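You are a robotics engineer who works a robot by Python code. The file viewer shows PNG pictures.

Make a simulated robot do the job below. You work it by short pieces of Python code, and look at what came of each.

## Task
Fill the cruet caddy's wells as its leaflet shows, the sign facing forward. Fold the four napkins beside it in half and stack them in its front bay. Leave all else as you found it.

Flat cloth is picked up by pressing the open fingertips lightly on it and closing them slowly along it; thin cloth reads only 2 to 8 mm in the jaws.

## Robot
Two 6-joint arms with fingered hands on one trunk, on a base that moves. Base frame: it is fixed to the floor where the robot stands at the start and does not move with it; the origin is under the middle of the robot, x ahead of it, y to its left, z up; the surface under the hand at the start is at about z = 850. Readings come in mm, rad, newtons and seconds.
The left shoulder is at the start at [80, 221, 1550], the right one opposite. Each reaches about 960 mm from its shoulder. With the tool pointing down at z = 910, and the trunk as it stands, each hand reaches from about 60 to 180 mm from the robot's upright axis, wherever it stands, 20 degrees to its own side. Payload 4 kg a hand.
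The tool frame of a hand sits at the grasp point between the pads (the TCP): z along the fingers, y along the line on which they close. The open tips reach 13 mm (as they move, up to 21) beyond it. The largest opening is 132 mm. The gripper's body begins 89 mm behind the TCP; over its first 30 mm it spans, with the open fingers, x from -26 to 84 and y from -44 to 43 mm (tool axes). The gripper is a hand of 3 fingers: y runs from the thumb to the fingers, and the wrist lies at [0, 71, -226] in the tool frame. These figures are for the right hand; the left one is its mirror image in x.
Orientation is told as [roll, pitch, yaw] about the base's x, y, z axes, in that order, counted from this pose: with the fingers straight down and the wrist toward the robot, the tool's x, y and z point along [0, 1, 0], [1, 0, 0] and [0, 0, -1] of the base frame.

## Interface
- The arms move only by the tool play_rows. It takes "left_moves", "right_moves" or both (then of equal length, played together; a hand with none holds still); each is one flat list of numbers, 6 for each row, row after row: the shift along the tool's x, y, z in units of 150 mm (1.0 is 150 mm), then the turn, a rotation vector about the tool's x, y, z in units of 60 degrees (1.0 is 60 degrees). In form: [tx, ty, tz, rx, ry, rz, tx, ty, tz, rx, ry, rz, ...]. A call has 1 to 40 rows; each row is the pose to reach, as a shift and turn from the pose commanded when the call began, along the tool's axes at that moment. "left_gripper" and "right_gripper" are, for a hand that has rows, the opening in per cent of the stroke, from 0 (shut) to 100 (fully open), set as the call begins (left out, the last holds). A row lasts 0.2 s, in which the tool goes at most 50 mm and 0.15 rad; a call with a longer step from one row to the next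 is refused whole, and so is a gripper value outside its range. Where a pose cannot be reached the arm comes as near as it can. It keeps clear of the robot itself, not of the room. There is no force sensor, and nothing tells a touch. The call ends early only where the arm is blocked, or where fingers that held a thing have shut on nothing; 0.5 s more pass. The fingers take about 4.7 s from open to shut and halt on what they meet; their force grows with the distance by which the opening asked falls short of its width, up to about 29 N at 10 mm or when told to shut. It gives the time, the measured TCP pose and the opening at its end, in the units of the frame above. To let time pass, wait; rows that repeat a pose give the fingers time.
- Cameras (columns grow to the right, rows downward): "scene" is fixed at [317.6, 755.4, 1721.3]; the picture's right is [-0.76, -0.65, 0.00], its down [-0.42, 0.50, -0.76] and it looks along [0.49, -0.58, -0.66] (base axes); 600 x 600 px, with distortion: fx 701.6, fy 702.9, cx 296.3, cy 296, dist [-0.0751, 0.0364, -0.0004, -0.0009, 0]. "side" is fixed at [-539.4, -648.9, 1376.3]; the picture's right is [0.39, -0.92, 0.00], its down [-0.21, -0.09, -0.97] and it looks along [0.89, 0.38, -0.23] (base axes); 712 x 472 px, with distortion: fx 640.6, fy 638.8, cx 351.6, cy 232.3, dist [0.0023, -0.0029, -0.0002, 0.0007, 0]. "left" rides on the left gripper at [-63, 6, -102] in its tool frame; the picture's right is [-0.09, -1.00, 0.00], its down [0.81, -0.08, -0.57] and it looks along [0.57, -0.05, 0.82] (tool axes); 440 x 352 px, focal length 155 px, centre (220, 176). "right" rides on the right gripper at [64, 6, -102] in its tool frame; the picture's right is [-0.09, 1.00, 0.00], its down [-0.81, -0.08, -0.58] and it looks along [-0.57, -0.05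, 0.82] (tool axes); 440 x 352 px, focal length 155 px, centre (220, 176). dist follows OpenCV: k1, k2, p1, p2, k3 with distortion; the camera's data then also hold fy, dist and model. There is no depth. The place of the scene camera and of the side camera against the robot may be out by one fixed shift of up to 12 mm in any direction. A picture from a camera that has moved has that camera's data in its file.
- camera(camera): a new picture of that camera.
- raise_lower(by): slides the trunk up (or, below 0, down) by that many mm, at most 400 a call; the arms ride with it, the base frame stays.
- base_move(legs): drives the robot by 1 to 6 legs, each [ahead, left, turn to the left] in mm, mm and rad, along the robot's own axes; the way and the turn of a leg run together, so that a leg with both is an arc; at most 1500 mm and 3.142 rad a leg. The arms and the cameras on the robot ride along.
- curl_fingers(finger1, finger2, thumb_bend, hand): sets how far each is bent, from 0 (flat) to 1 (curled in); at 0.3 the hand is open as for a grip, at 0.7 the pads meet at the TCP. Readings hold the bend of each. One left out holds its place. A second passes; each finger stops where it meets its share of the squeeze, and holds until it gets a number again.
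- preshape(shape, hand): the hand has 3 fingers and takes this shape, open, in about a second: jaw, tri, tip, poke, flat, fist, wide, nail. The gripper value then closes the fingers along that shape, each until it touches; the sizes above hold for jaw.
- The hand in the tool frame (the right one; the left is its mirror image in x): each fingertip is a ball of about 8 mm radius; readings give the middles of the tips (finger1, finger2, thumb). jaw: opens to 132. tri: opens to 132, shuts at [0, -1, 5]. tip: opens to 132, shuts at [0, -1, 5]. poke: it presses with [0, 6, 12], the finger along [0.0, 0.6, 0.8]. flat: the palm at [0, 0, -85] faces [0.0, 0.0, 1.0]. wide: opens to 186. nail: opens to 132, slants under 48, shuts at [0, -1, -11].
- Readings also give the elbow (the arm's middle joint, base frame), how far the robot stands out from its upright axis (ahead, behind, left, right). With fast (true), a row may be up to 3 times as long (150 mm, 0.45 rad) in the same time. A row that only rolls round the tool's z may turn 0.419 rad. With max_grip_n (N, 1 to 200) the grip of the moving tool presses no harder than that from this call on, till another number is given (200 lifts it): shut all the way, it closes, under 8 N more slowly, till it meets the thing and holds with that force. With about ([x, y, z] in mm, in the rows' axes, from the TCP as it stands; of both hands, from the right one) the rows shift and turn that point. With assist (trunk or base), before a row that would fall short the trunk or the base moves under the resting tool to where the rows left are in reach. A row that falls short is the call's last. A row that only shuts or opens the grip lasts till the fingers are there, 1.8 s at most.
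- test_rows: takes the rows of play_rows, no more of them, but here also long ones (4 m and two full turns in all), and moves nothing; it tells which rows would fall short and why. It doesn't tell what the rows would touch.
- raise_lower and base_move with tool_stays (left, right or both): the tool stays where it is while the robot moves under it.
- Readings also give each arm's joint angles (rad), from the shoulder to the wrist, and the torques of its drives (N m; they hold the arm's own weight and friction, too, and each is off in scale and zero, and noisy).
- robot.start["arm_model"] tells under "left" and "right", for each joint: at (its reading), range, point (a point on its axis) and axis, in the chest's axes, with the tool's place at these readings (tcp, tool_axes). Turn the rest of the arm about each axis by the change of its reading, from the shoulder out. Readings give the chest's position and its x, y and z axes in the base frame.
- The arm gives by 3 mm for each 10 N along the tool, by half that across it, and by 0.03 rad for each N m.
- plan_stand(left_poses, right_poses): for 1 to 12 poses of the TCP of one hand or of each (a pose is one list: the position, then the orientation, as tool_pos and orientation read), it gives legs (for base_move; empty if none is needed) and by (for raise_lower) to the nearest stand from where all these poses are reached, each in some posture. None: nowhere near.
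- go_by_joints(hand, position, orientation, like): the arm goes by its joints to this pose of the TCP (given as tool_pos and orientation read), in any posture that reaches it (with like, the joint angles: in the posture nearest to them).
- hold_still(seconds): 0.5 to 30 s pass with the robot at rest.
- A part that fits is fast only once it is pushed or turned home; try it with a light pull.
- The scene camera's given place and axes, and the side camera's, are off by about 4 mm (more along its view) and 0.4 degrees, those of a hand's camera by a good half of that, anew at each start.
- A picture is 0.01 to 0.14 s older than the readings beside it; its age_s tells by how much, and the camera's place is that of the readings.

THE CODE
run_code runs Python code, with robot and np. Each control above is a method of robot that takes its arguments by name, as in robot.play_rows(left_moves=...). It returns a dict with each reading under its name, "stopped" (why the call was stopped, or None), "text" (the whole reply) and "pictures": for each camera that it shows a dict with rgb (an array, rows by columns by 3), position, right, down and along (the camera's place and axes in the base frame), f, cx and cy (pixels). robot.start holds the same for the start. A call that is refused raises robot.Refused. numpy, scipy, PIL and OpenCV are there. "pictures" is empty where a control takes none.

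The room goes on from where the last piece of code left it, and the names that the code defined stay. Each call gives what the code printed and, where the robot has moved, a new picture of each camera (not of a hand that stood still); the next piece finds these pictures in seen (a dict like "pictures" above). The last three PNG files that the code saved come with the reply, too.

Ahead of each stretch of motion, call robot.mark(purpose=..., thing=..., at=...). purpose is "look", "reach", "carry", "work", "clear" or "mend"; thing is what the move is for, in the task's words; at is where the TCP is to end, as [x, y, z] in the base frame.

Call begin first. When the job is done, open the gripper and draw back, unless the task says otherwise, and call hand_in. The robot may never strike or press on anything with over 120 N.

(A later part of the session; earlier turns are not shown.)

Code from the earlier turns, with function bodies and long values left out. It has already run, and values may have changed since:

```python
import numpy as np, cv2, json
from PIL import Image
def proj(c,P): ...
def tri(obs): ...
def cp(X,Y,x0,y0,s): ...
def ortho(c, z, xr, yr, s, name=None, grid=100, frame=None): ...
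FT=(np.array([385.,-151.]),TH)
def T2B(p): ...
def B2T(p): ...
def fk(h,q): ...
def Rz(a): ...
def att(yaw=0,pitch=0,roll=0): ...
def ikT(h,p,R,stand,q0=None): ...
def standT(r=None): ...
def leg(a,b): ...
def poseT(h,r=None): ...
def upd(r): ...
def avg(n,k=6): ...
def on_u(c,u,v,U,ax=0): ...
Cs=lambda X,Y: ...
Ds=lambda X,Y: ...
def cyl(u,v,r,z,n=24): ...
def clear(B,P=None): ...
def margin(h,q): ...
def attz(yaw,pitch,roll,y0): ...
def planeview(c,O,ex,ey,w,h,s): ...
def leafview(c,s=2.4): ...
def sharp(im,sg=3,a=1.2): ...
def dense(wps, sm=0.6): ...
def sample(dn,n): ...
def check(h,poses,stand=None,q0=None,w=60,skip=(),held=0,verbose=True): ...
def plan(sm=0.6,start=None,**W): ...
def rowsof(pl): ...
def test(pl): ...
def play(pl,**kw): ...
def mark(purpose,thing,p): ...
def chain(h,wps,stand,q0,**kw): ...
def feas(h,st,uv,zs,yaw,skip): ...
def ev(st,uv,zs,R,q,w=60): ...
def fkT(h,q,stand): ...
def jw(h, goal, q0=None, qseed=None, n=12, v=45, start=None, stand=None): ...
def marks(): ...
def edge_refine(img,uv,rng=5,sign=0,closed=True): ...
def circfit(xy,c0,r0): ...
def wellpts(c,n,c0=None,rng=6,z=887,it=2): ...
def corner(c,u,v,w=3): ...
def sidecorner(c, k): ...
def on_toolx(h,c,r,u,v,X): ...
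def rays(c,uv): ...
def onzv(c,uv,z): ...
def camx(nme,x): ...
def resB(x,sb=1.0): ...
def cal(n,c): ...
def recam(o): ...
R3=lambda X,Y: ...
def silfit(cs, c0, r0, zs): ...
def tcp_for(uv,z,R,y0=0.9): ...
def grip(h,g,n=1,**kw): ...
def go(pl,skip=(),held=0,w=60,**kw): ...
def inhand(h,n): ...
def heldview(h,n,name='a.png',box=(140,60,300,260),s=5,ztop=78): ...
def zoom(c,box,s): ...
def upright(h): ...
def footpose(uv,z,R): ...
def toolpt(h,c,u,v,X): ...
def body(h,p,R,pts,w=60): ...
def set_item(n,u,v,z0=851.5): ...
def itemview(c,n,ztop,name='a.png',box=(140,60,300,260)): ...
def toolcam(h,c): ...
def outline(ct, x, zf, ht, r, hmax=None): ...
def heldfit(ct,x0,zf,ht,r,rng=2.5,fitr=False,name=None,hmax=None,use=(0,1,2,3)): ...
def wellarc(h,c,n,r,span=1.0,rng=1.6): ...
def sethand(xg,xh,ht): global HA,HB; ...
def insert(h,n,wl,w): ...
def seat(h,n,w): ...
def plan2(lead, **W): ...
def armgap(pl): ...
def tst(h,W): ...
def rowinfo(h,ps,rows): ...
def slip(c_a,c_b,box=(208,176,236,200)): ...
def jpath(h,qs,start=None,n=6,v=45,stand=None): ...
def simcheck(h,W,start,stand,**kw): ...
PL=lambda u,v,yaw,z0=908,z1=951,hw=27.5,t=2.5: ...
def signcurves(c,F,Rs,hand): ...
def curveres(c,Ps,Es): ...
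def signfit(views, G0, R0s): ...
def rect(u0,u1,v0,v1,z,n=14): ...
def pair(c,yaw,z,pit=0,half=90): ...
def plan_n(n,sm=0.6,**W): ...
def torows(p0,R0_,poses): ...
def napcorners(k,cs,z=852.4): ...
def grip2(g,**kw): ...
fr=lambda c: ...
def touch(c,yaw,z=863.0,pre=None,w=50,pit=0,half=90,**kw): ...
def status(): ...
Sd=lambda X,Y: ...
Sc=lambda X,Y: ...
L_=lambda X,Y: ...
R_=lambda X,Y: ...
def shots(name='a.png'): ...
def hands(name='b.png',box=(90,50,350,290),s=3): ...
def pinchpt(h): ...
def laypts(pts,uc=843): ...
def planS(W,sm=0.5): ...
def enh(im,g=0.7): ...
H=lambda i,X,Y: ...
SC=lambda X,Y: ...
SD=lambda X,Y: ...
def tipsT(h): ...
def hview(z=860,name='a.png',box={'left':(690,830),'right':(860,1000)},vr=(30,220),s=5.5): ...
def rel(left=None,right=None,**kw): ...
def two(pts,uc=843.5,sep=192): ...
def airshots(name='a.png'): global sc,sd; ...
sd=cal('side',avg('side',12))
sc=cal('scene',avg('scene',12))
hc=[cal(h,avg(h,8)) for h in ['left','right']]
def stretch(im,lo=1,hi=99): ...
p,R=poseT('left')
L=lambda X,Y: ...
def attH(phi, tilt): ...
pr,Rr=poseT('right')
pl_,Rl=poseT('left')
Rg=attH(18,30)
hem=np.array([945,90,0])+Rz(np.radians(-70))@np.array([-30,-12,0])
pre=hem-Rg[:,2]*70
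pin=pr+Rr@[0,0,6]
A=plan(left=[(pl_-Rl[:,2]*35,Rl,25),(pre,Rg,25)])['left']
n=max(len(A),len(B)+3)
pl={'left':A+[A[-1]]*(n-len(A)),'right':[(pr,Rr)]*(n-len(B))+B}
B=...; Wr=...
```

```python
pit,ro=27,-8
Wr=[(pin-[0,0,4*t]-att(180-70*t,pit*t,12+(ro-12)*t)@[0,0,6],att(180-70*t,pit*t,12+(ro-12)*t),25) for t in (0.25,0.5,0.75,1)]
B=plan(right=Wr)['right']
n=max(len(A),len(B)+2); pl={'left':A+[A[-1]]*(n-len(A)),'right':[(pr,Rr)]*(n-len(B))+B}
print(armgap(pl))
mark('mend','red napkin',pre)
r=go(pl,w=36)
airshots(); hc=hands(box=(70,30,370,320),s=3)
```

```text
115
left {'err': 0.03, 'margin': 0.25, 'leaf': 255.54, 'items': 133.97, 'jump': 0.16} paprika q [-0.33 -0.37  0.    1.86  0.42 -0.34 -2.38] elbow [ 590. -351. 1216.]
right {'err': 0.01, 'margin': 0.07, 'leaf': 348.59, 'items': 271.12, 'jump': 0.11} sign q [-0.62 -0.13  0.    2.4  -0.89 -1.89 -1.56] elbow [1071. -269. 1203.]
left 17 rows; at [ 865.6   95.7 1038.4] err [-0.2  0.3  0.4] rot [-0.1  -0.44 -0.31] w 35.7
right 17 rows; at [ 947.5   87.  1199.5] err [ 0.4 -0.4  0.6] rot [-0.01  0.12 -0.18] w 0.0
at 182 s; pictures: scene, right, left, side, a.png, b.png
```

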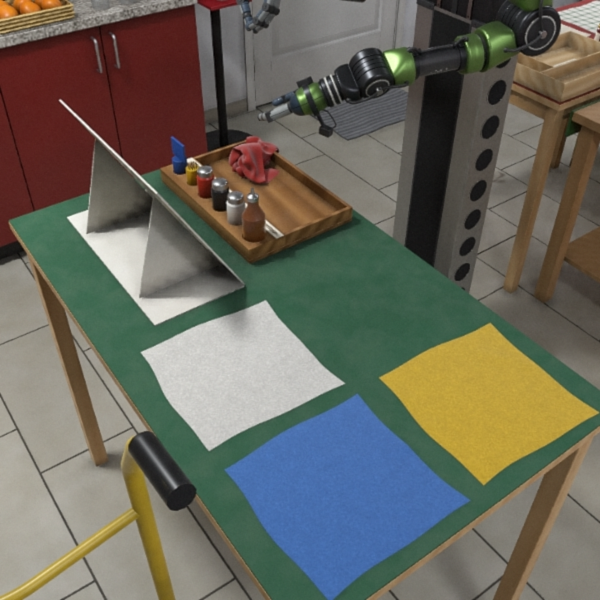

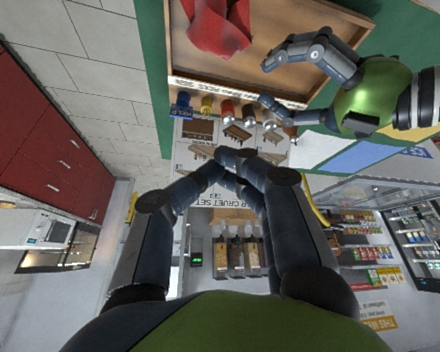

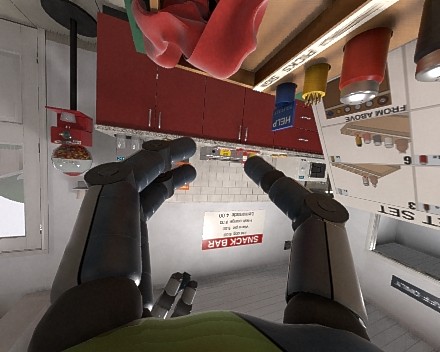

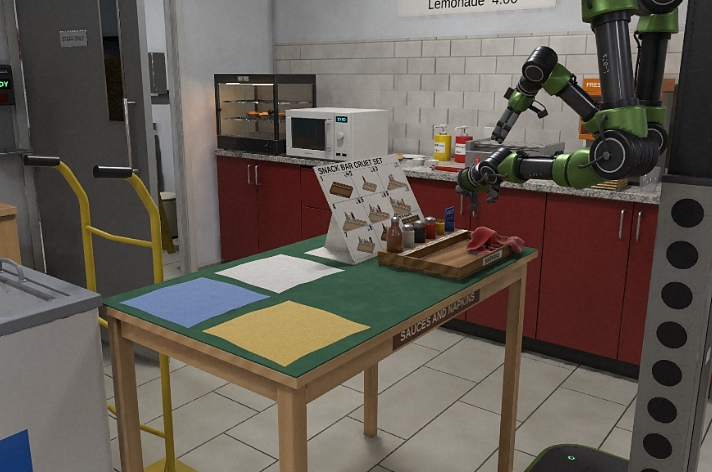

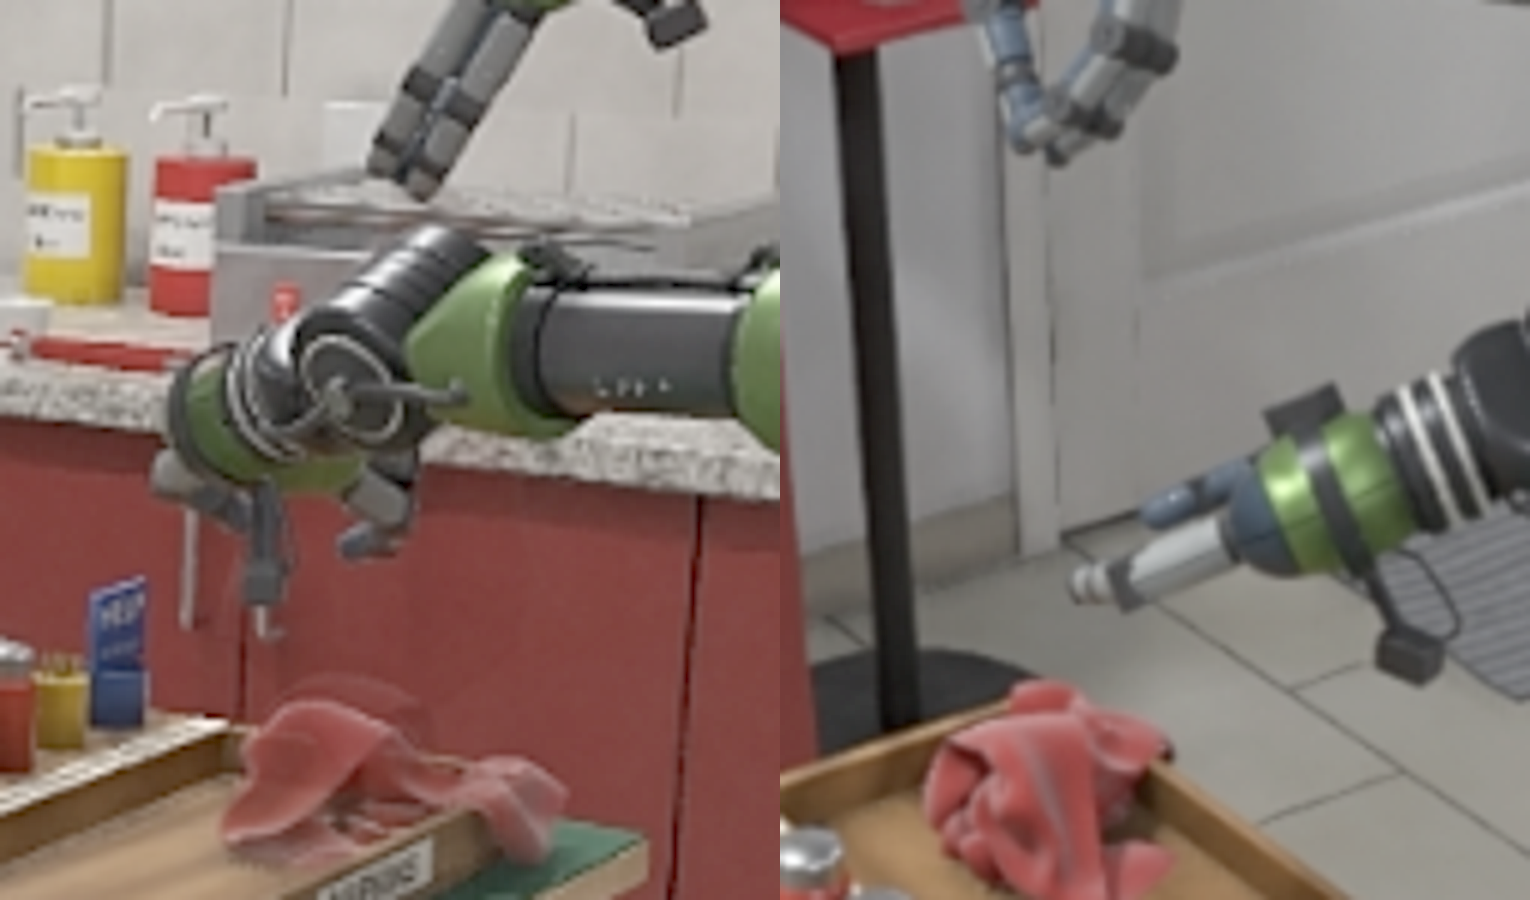

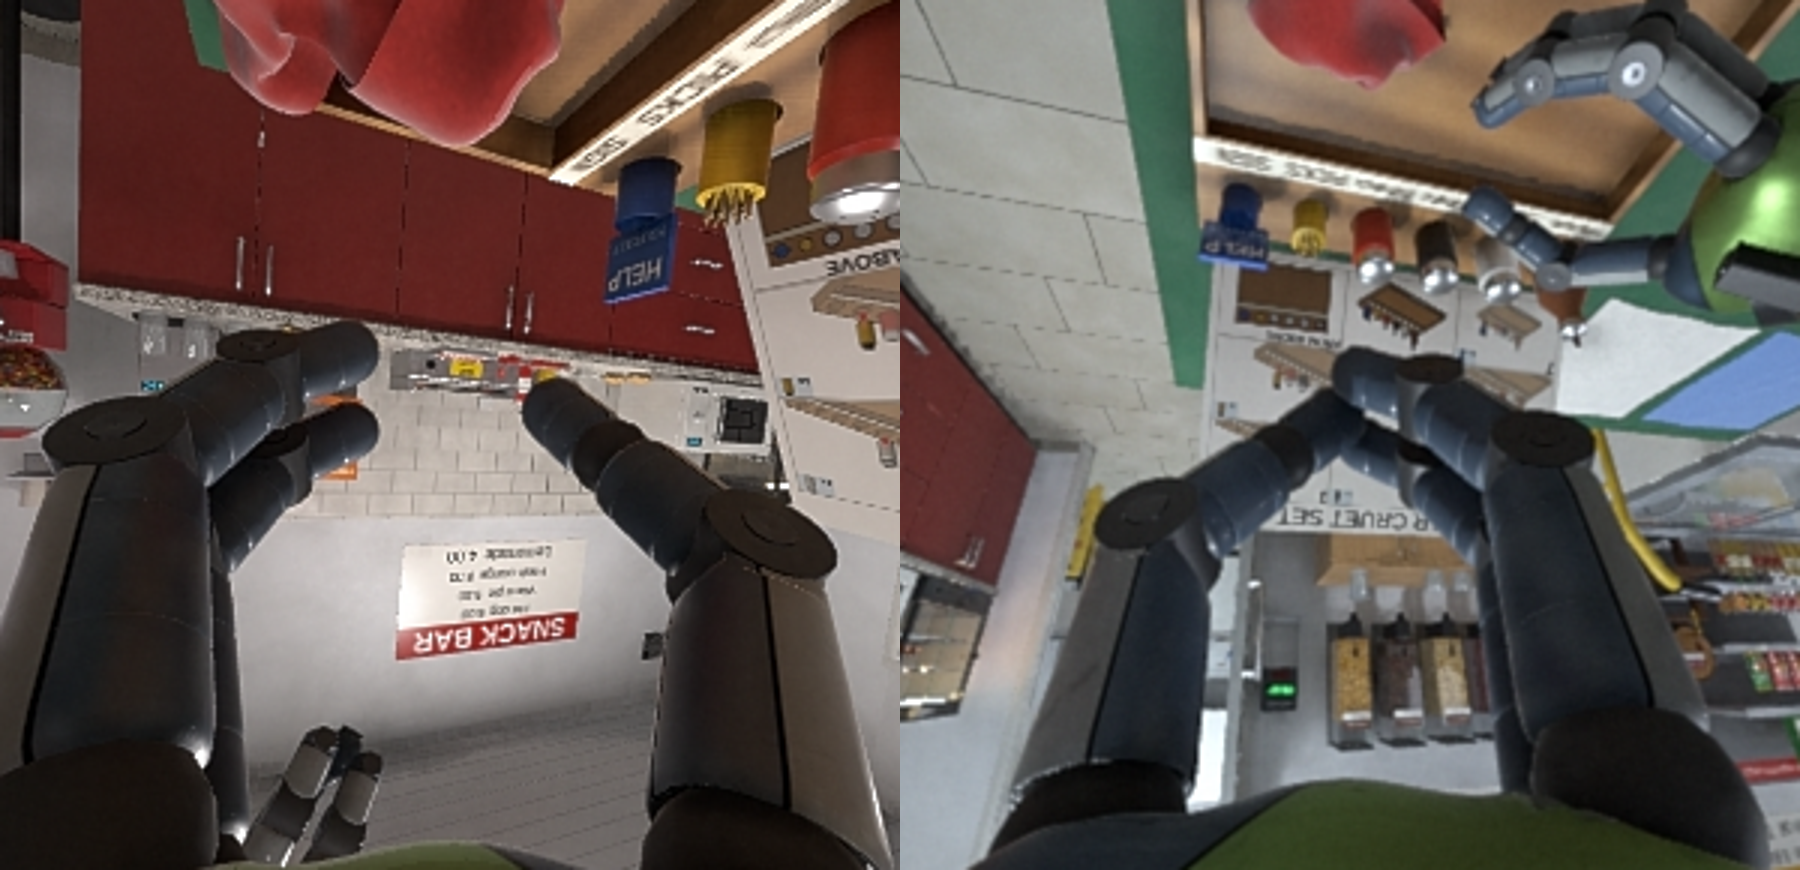

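```python
sd=cal('side',avg('side',12)); sc=cal('scene',avg('scene',12)); hc=[cal(h,avg(h,8)) for h in ['left','right']]
Image.fromarray(enh(zoom(sd,(458,215,534,265),20),0.7)).save('a.png')
Image.fromarray(enh(zoom(sc,(220,128,290,193),18),0.9)).save('b.png')
Image.fromarray(np.vstack([enh(zoom(hc[0],(120,0,280,90),8),0.8),enh(zoom(hc[1],(140,0,300,70),8),0.8)])).save('c.png')
```

```text
at 182 s; pictures: a.png, b.png, c.png
```

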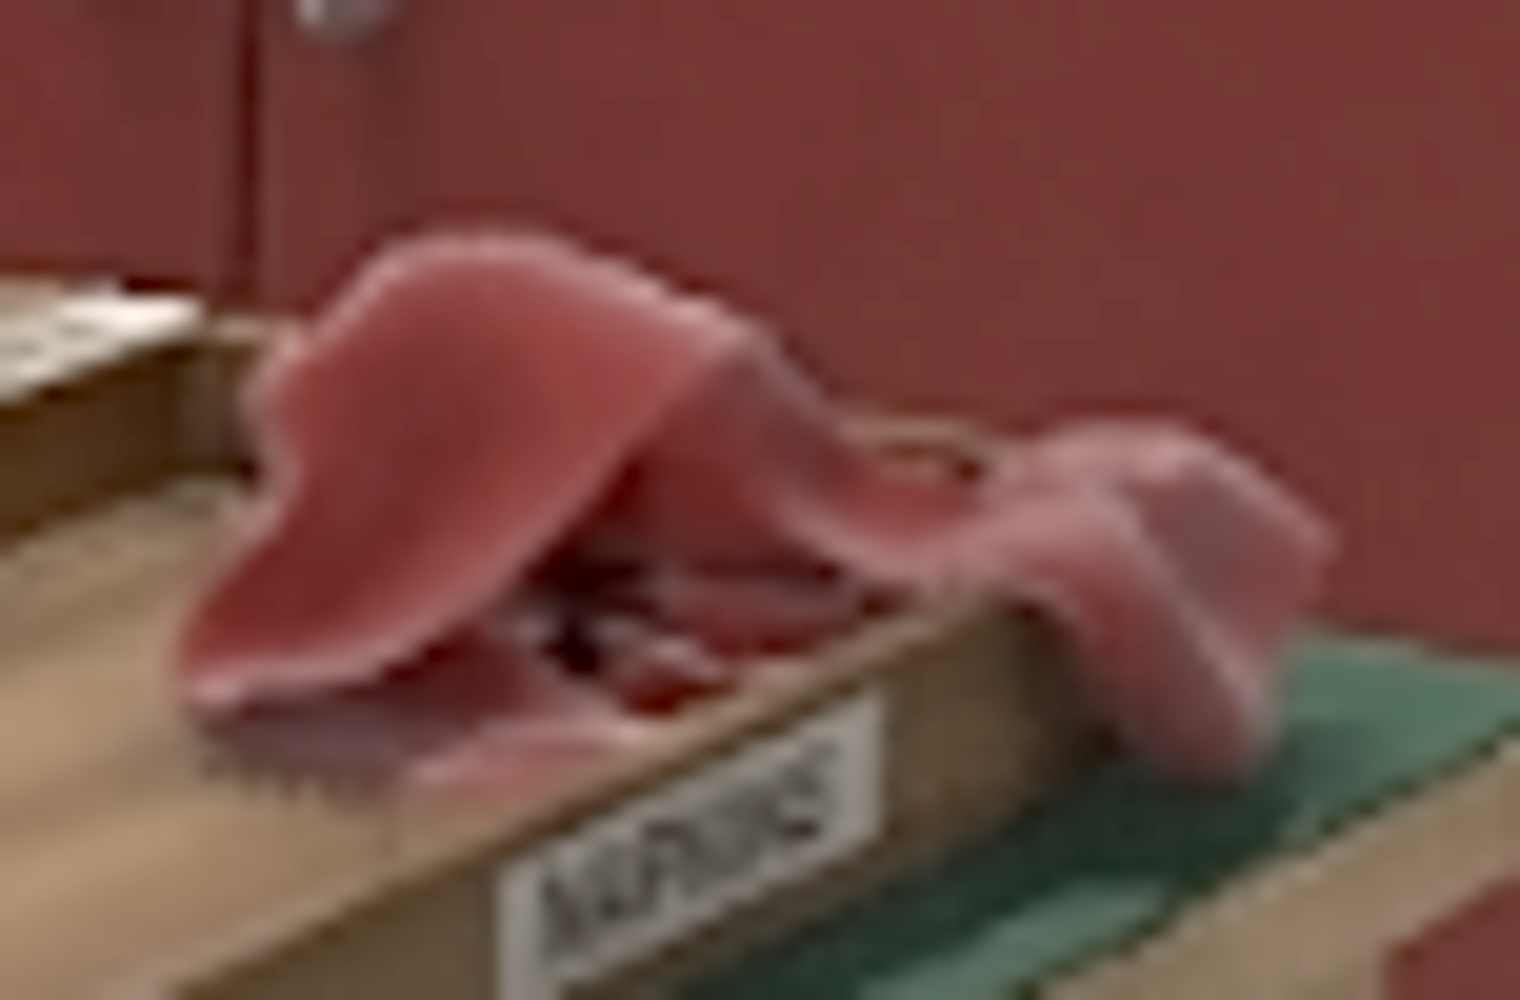

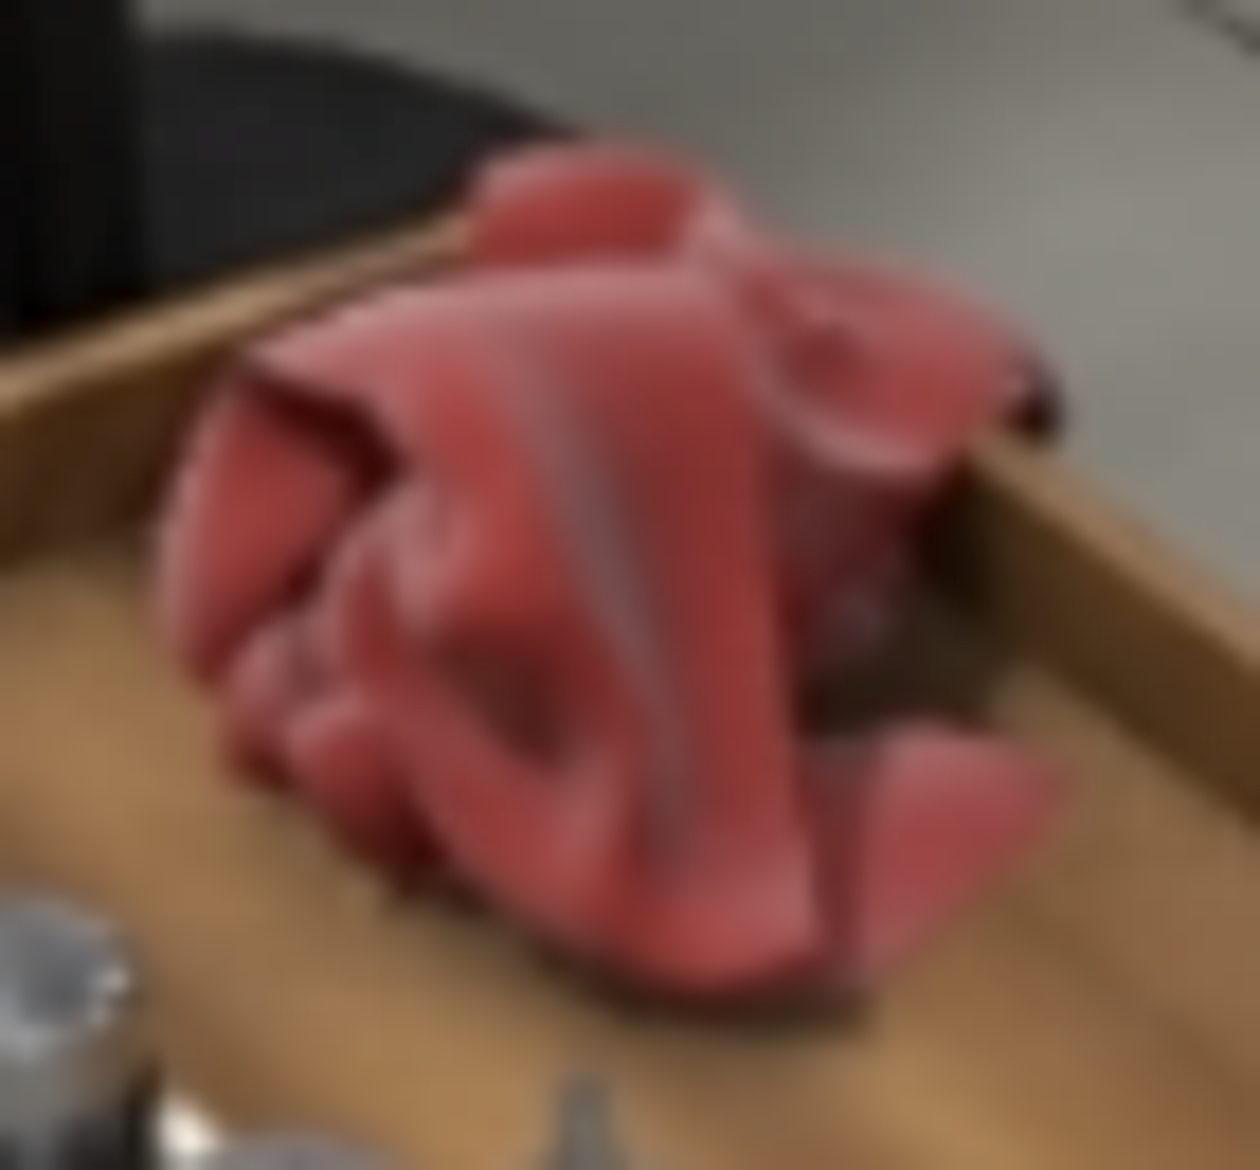

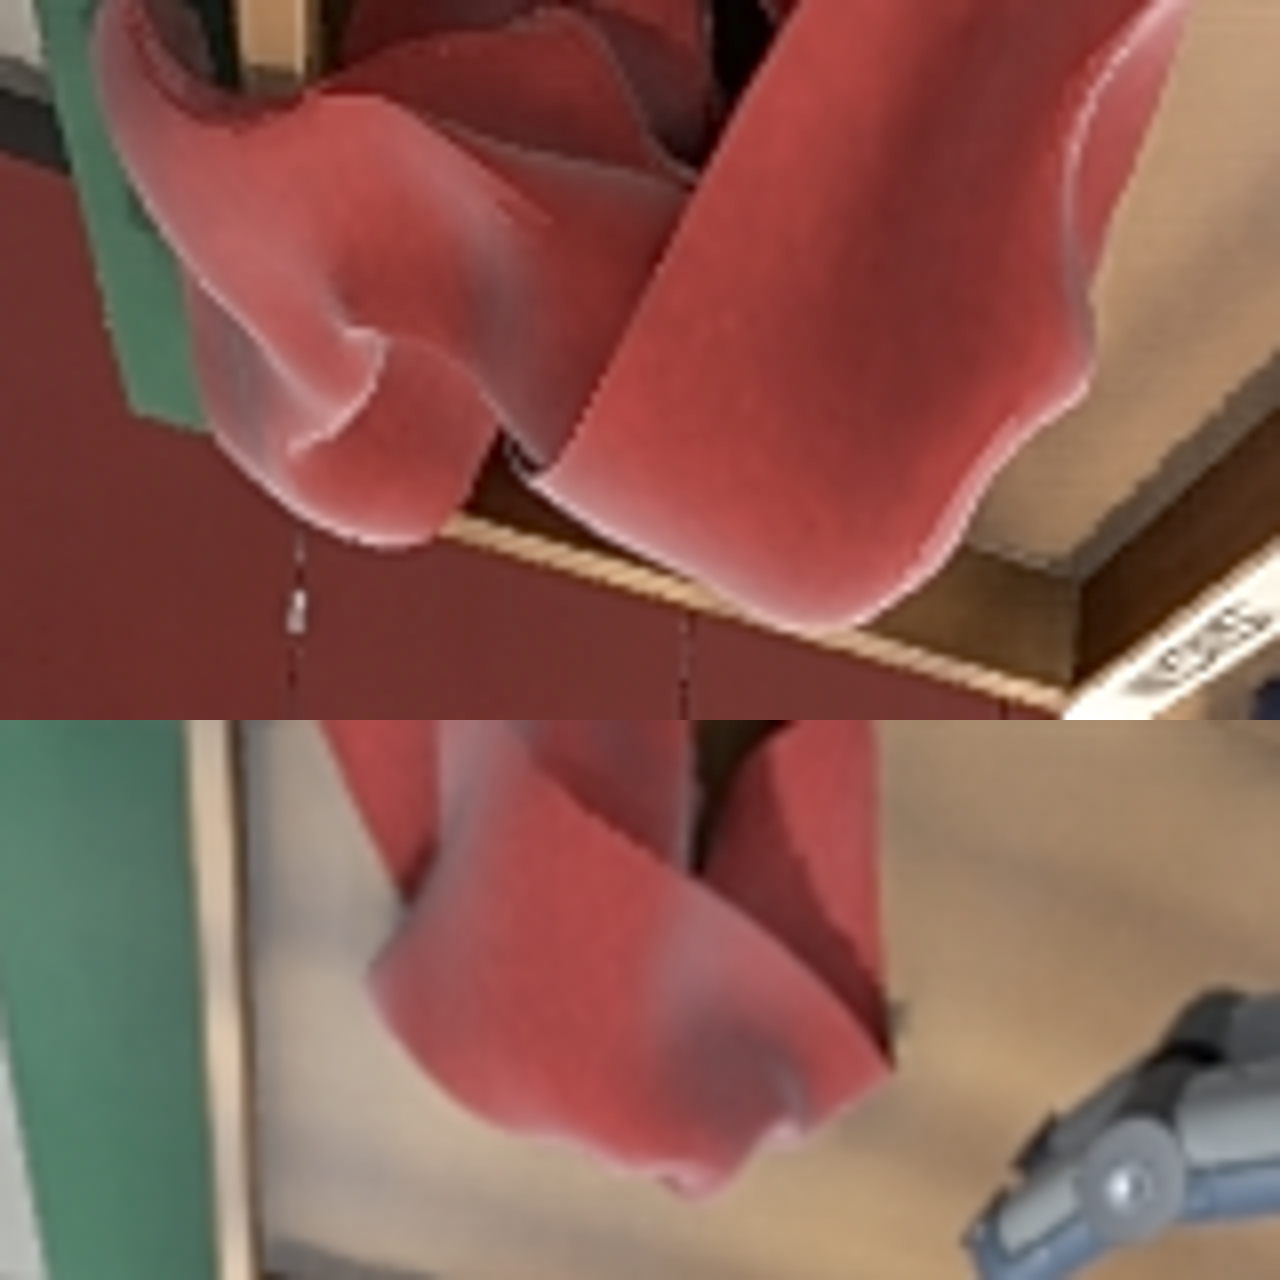

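```python
S=lambda X,Y:(sd,*cp(X,Y,458,215,20)); C=lambda X,Y:(sc,*cp(X,Y,220,128,18)); L=lambda X,Y:(hc[0],*cp(X,Y,120,0,8)); Rr_=lambda X,Y:(hc[1],*cp(X,Y-720,140,0,8))
print('TL corner',onzv(sc,np.array([cp(1075,770,220,128,18)]),865),'edge pts',onzv(sc,np.array([cp(860,990,220,128,18),cp(900,730,220,128,18),cp(810,745,220,128,18)]),866))
for nm,o in [('hem fold',[S(185,690),C(825,950),Rr_(893,1072)]),('arch top',[S(745,330),C(715,285),L(535,482)]),('low outside',[S(1235,775),L(110,10)]),('pucker',[S(1110,490),L(360,335),C(830,345)]),('right lobe',[S(1160,430),L(400,545),C(600,150)])]:
    P,res=tri(o); print(nm,B2T(P).round(1),res)
```

```text
TL corner [[896.46  56.5 ]] edge pts [[866.6  109.91]
 [916.58  70.31]
 [920.23  81.94]]
hem fold [862.8 120.5 876.7] [4.6, 2.7, 3.7]
arch top [945.5  77.2 922.1] [2.1, 1.9, 3.5]
low outside [981.6  14.2 857.3] [0.4, 0.4]
pucker [978.7  42.9 891.8] [8.6, 6.9, 6.3]
right lobe [1022.4   51.1  897.4] [4.3, 6.9, 3.4]
at 182 s; pictures: none, as the robot has not moved
```

```python
pl=plan(left=[([835,95,1010],att(185,0,30),35),([825,90,985],att(180),35)],right=[([1000,70,1130],att(135,12,-5),35),([1020,55,1020],att(150,0,0),35)])
print(len(pl['left']),armgap(pl))
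mark('mend','red napkin',[825,90,985])
r=go(pl,w=40,left_gripper=30,right_gripper=30)
hc=[cal(h,avg(h,8)) for h in ['left','right']]
a=ortho(hc[0],885,(820,1060),(-20,180),3.6,None,20,FT); b=ortho(hc[1],885,(820,1060),(-20,180),3.6,None,20,FT)
Image.fromarray(enh(np.hstack([a,b]),0.8)).save('a.png'); hc=hands(box=(100,30,340,290))
```

```text
10 50
left {'err': 0.01, 'margin': 0.48, 'leaf': 240.9, 'items': 116.27, 'jump': 0.15} pepper q [-0.62 -0.11  0.    1.81 -0.43 -1.15 -2.44] elbow [ 622. -258. 1203.]
right {'err': 0.01, 'margin': 0.13, 'leaf': 293.53, 'items': 171.38, 'jump': 0.11} sign q [-0.32 -0.3   0.    2.08 -0.51 -1.31 -2.3 ] elbow [1088. -333. 1210.]
left 10 rows; at [825.3  90.  985.8] err [ 0.3 -0.   0.8] rot [-0.11  0.29  0.16] w 37.7
right 10 rows; at [1020.4   54.4 1019.1] err [ 0.4 -0.6 -0.9] rot [-0.25  0.14  0.19] w 40.6
at 184 s; pictures: scene, right, left, side, a.png, b.png
```

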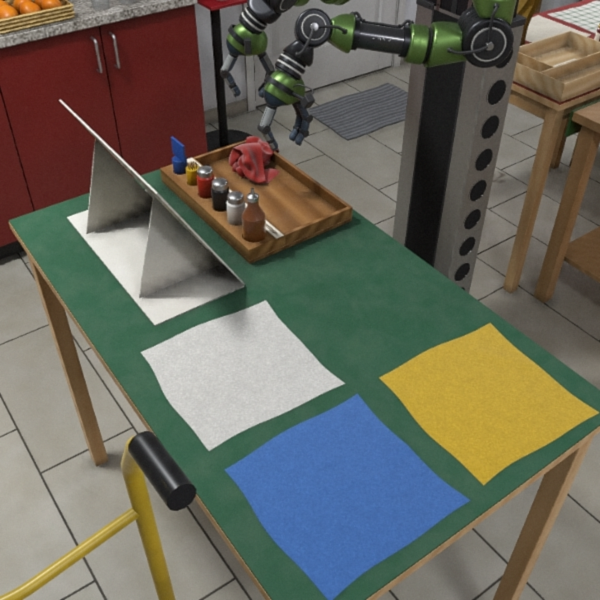

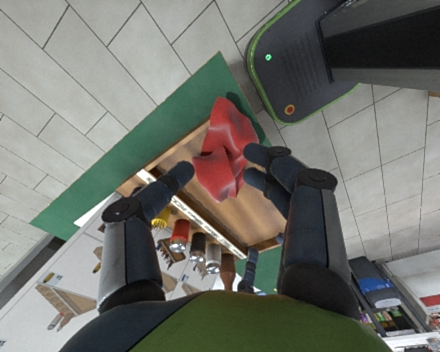

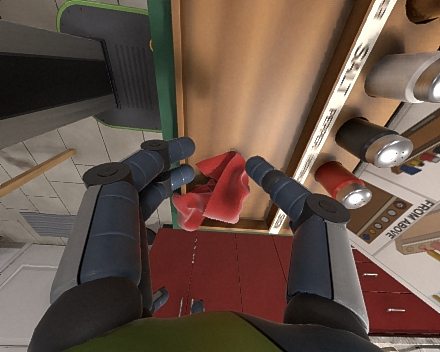

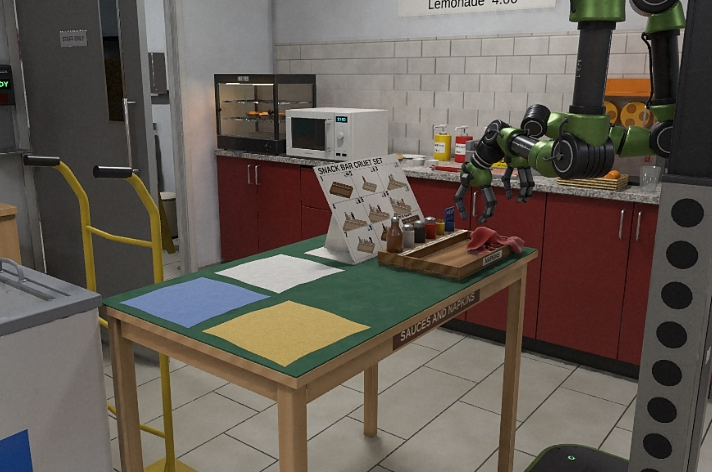

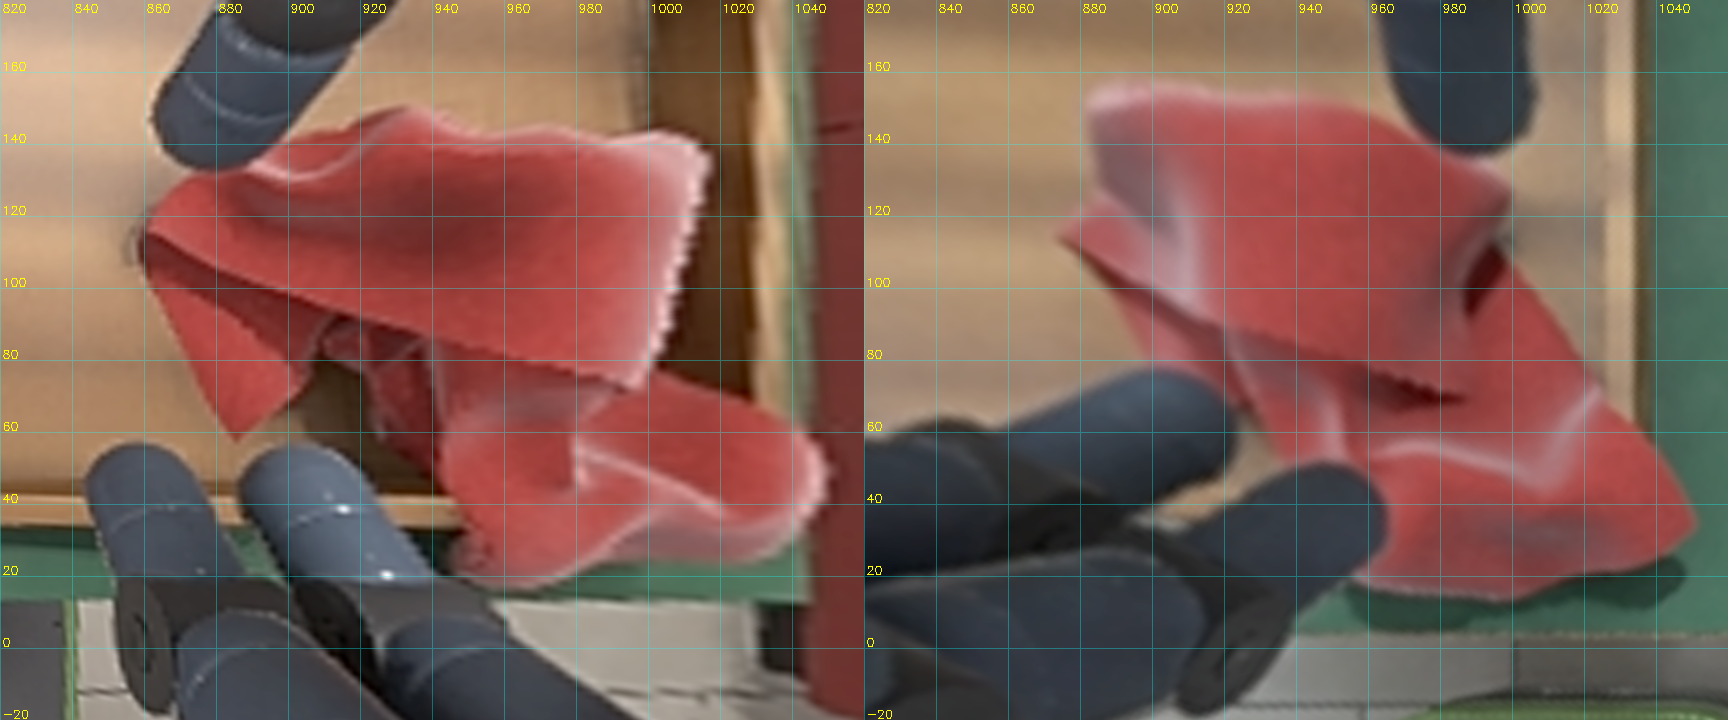

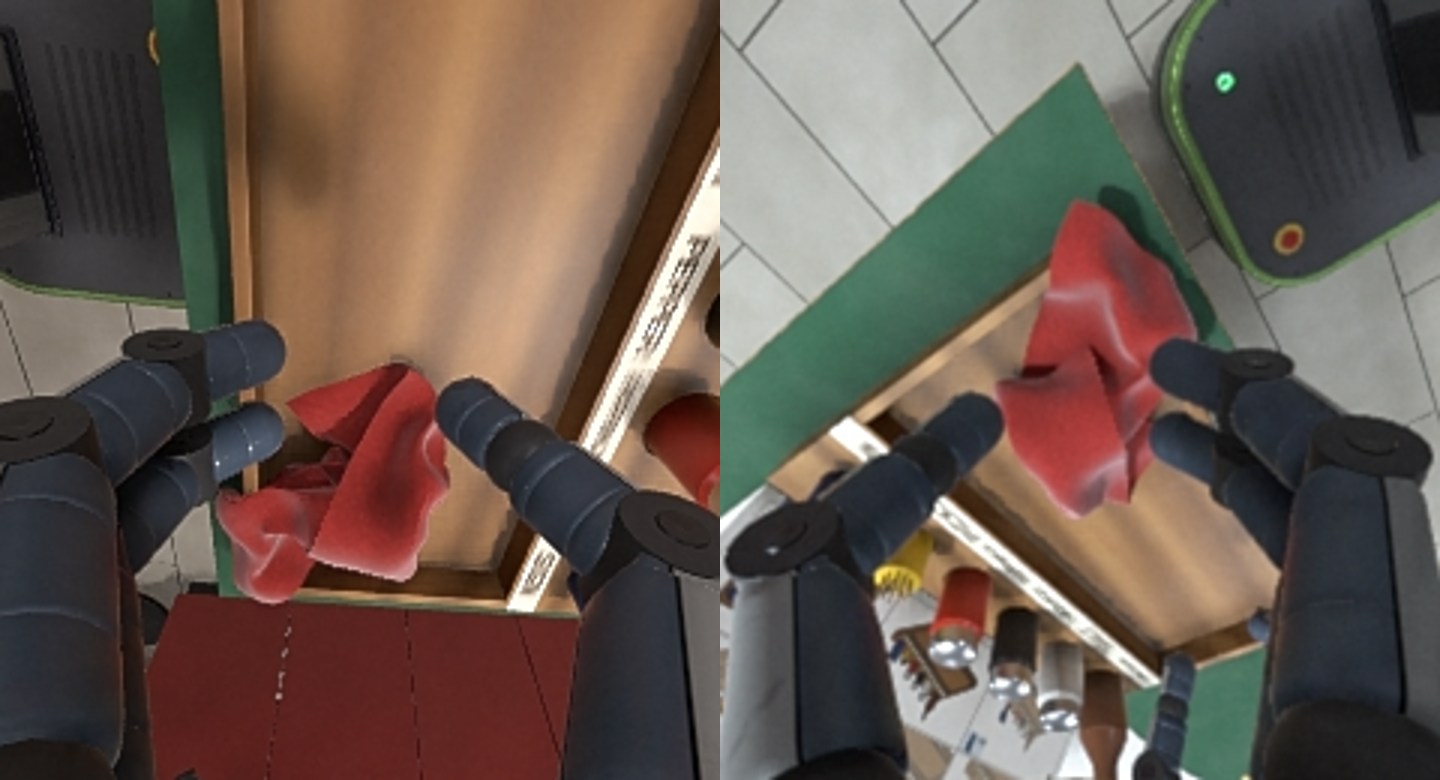

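```python
hc=[cal(h,avg(h,12)) for h in ['left','right']]
Image.fromarray(enh(zoom(hc[0],(165,142,260,238),12),0.75)).save('a.png')
Image.fromarray(enh(zoom(hc[1],(182,88,272,210),10),0.75)).save('b.png')
```

```text
at 184 s; pictures: a.png, b.png
```

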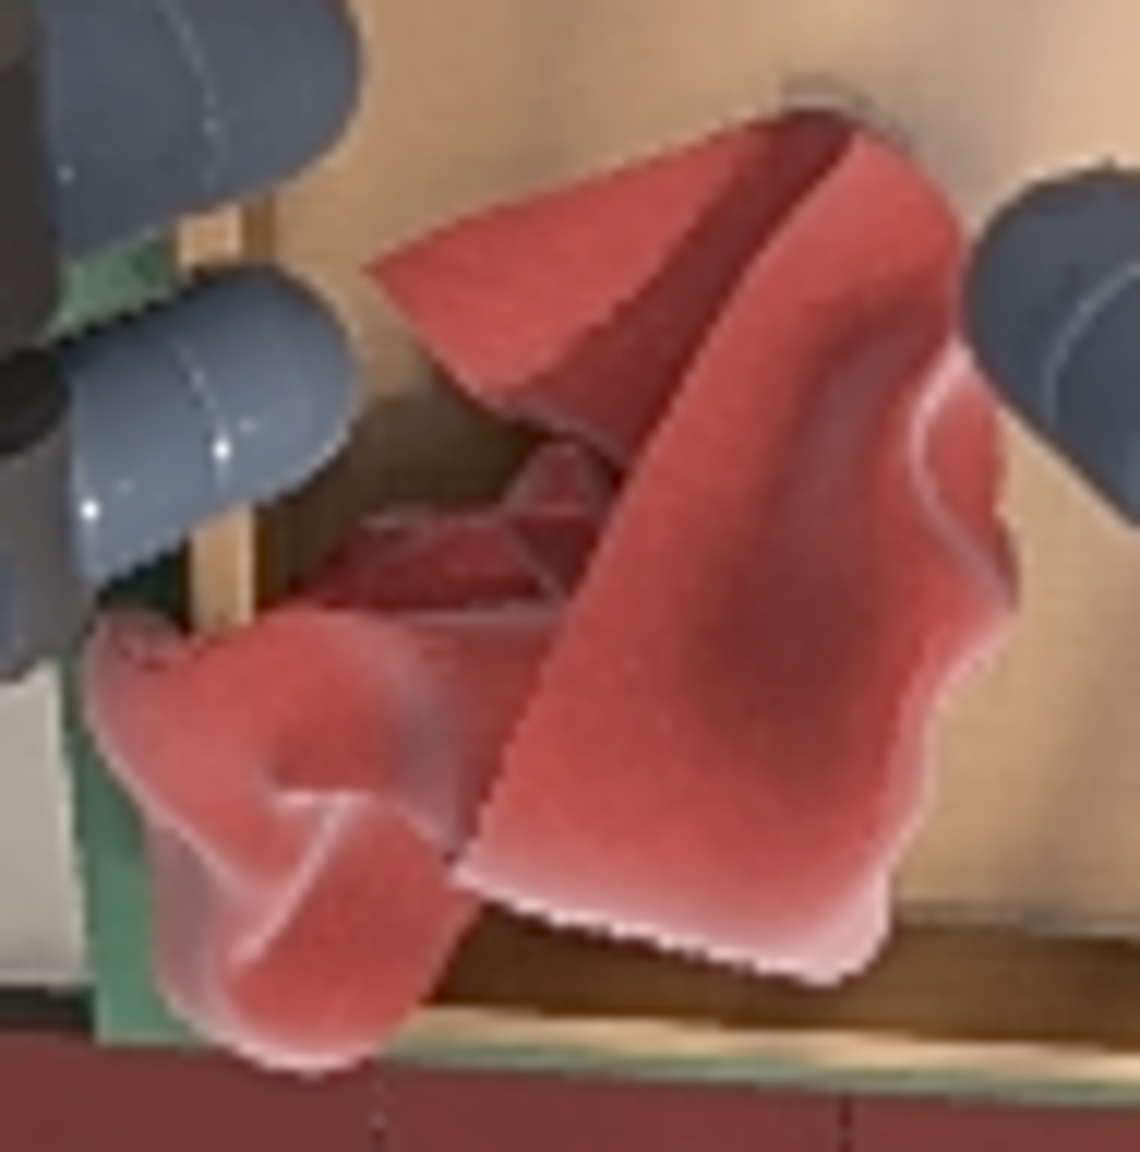

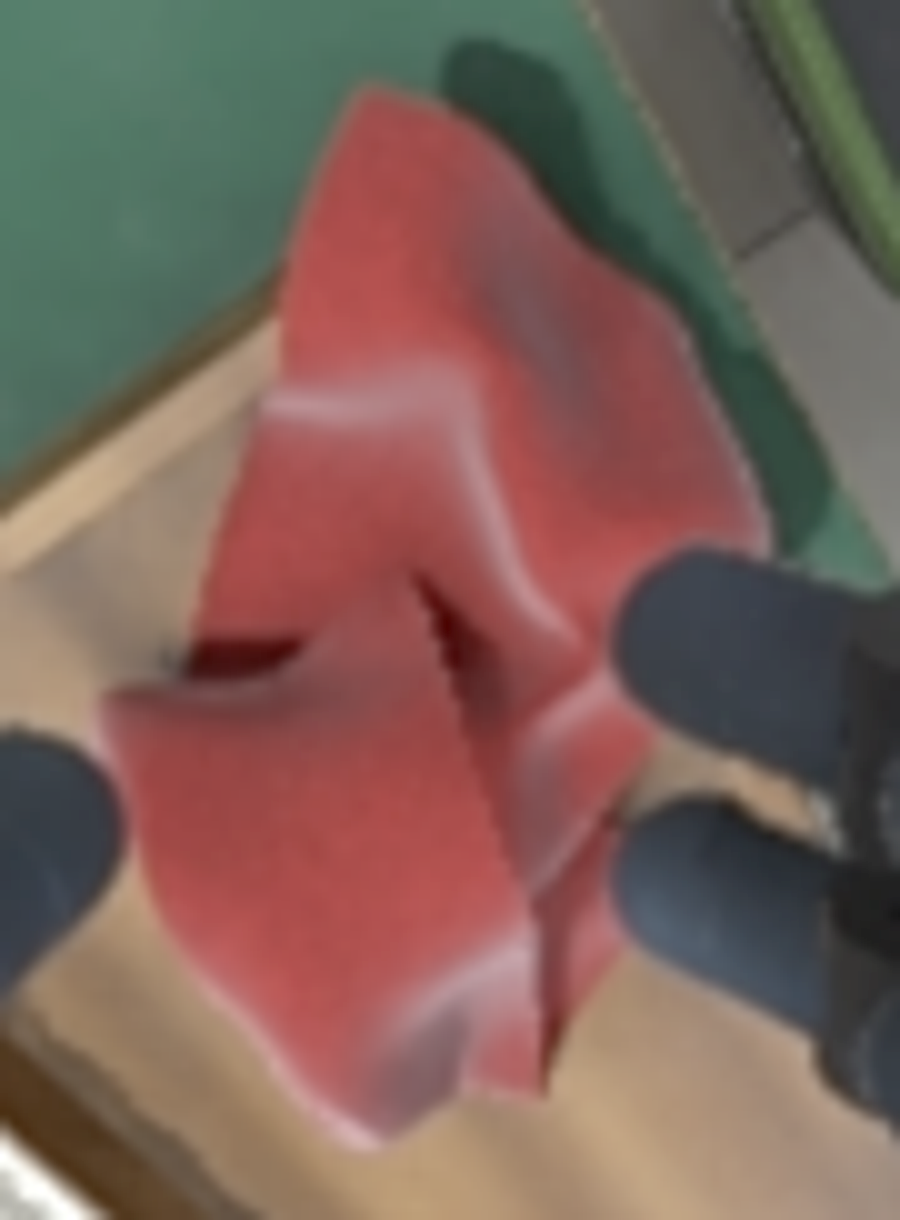

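```python
L=lambda X,Y:(hc[0],*cp(X,Y,165,142,12)); Rr_=lambda X,Y:(hc[1],*cp(X,Y,182,88,10))
def epi(o,others,zs):
    c,u,v=o
    for z in zs:
        q=np.array([*onzv(c,np.array([[u,v]]),z)[0],z]); print('  ',q.round(1),[((proj(cc,T2B(q))[0]-[x0,y0]+0.5)*s).round().tolist() for cc,x0,y0,s in others])
OS=(sd,458,215,20); OC=(sc,220,128,18); OL=(hc[0],165,142,12); OR=(hc[1],182,88,10)
print('A from right cam -> side, scene, left'); epi(Rr_(410,570),[OS,OC,OL],range(885,935,6))
print('arch top from left cam -> side, scene, right'); epi(L(455,880),[OS,OC,OR],range(900,940,6))
print('far arch top from left cam'); epi(L(840,980),[OS,OC,OR],range(905,945,6))
print('right cam far corner'); epi(Rr_(105,695),[OS,OC,OL],range(900,945,6))
print('B',onzv(hc[0],np.array([cp(367,270,165,142,12),cp(790,110,165,142,12),cp(490,405,165,142,12),cp(625,465,165,142,12)]),865))
```

```text
A from right cam -> side, scene, left
   [988.1  69.6 885. ] [[918.0, 527.0], [602.0, 378.0], [437.0, 839.0]]
   [990.3  68.2 891. ] [[935.0, 486.0], [600.0, 328.0], [424.0, 878.0]]
   [992.5  66.8 897. ] [[953.0, 446.0], [598.0, 278.0], [410.0, 917.0]]
   [994.8  65.4 903. ] [[970.0, 406.0], [596.0, 228.0], [396.0, 958.0]]
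   [997.  64. 909.] [[987.0, 366.0], [594.0, 178.0], [382.0, 1000.0]]
   [999.3  62.6 915. ] [[1005.0, 326.0], [592.0, 127.0], [367.0, 1043.0]]
   [1001.5   61.3  921. ] [[1022.0, 286.0], [590.0, 77.0], [352.0, 1087.0]]
   [1003.7   59.9  927. ] [[1040.0, 245.0], [588.0, 26.0], [336.0, 1133.0]]
   [1006.    58.5  933. ] [[1057.0, 205.0], [585.0, -24.0], [320.0, 1179.0]]
arch top from left cam -> side, scene, right
   [980.1  73.6 900. ] [[876.0, 436.0], [605.0, 310.0], [420.0, 659.0]]
   [973.1  73.9 906. ] [[856.0, 406.0], [630.0, 291.0], [444.0, 709.0]]
   [966.2  74.2 912. ] [[836.0, 375.0], [656.0, 272.0], [468.0, 760.0]]
   [959.3  74.5 918. ] [[817.0, 345.0], [681.0, 252.0], [492.0, 811.0]]
   [952.3  74.8 924. ] [[796.0, 314.0], [707.0, 232.0], [517.0, 862.0]]
   [945.4  75.1 930. ] [[776.0, 283.0], [733.0, 212.0], [542.0, 915.0]]
   [938.5  75.4 936. ] [[756.0, 251.0], [759.0, 192.0], [567.0, 968.0]]
far arch top from left cam
   [990.9 132.4 905. ] [[550.0, 333.0], [177.0, 372.0], [96.0, 808.0]]
   [983.4 130.8 911. ] [[539.0, 306.0], [215.0, 350.0], [128.0, 854.0]]
   [975.9 129.2 917. ] [[529.0, 278.0], [254.0, 328.0], [160.0, 900.0]]
   [968.4 127.5 923. ] [[519.0, 250.0], [293.0, 306.0], [193.0, 946.0]]
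   [960.9 125.9 929. ] [[508.0, 222.0], [332.0, 284.0], [226.0, 994.0]]
   [953.5 124.3 935. ] [[497.0, 193.0], [372.0, 261.0], [260.0, 1042.0]]
   [946.  122.7 941. ] [[487.0, 165.0], [412.0, 238.0], [294.0, 1091.0]]
right cam far corner
   [1004.5  119.3  900. ] [[667.0, 361.0], [211.0, 335.0], [742.0, 1005.0]]
   [1006.4  116.5  906. ] [[691.0, 323.0], [219.0, 283.0], [724.0, 1044.0]]
   [1008.4  113.7  912. ] [[716.0, 285.0], [227.0, 230.0], [705.0, 1084.0]]
   [1010.3  110.9  918. ] [[741.0, 247.0], [235.0, 177.0], [686.0, 1126.0]]
   [1012.3  108.1  924. ] [[765.0, 210.0], [243.0, 124.0], [666.0, 1168.0]]
   [1014.2  105.3  930. ] [[790.0, 172.0], [250.0, 70.0], [646.0, 1212.0]]
   [1016.2  102.5  936. ] [[815.0, 134.0], [258.0, 17.0], [625.0, 1257.0]]
   [1018.1   99.7  942. ] [[840.0, 96.0], [266.0, -36.0], [603.0, 1304.0]]
B [[897.61  55.36]
 [867.97 110.05]
 [918.52  73.25]
 [927.33  93.63]]
at 184 s; pictures: none, as the robot has not moved
```

```python
def attY(yaw,pit,ro=0): return Rz(np.radians(yaw-180))@att(180,pit,ro)
RA=attY(165,42); dA=Rz(np.radians(-15))@np.array([0,1.,0]); hemA=np.array([957,74.5,918.5])
gA=hemA+dA*25+[0,0,1]; preA=hemA-dA*22+[0,0,6]
pl=plan(right=[(preA+[12,-12,45],attY(162,34),30),(preA,RA,15)]); print(len(pl['right']),armgap(pl),gA,preA)
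check('right',plan(start={'right':(preA,RA)},right=[(gA,RA,10)])['right'],w=40)
mark('mend','red napkin',preA)
r=go(pl,w=40)
hc=hands(box=(100,30,340,290)); shots()
```

```text
10 32 [963.47  98.65 919.5 ] [951.31  53.25 924.5 ]
right {'err': 0.02, 'margin': 0.8, 'leaf': 222.06, 'items': 118.5, 'jump': 1.11} sign q [-0.77 -0.3   0.    1.46 -1.66 -1.01 -1.18] elbow [1117. -315. 1210.]
right {'err': 0.04, 'margin': 0.49, 'leaf': 266.37, 'items': 162.38, 'jump': 0.19} picks q [-0.97 -0.36  0.    1.52 -1.57 -1.19 -1.19] elbow [1143. -316. 1215.]
right 10 rows; at [951.1  53.7 924.9] err [-0.2  0.4  0.4] rot [-0.05 -0.16 -0.18] w 40.6
at 187 s; pictures: scene, right, side, b.png, a.png
```

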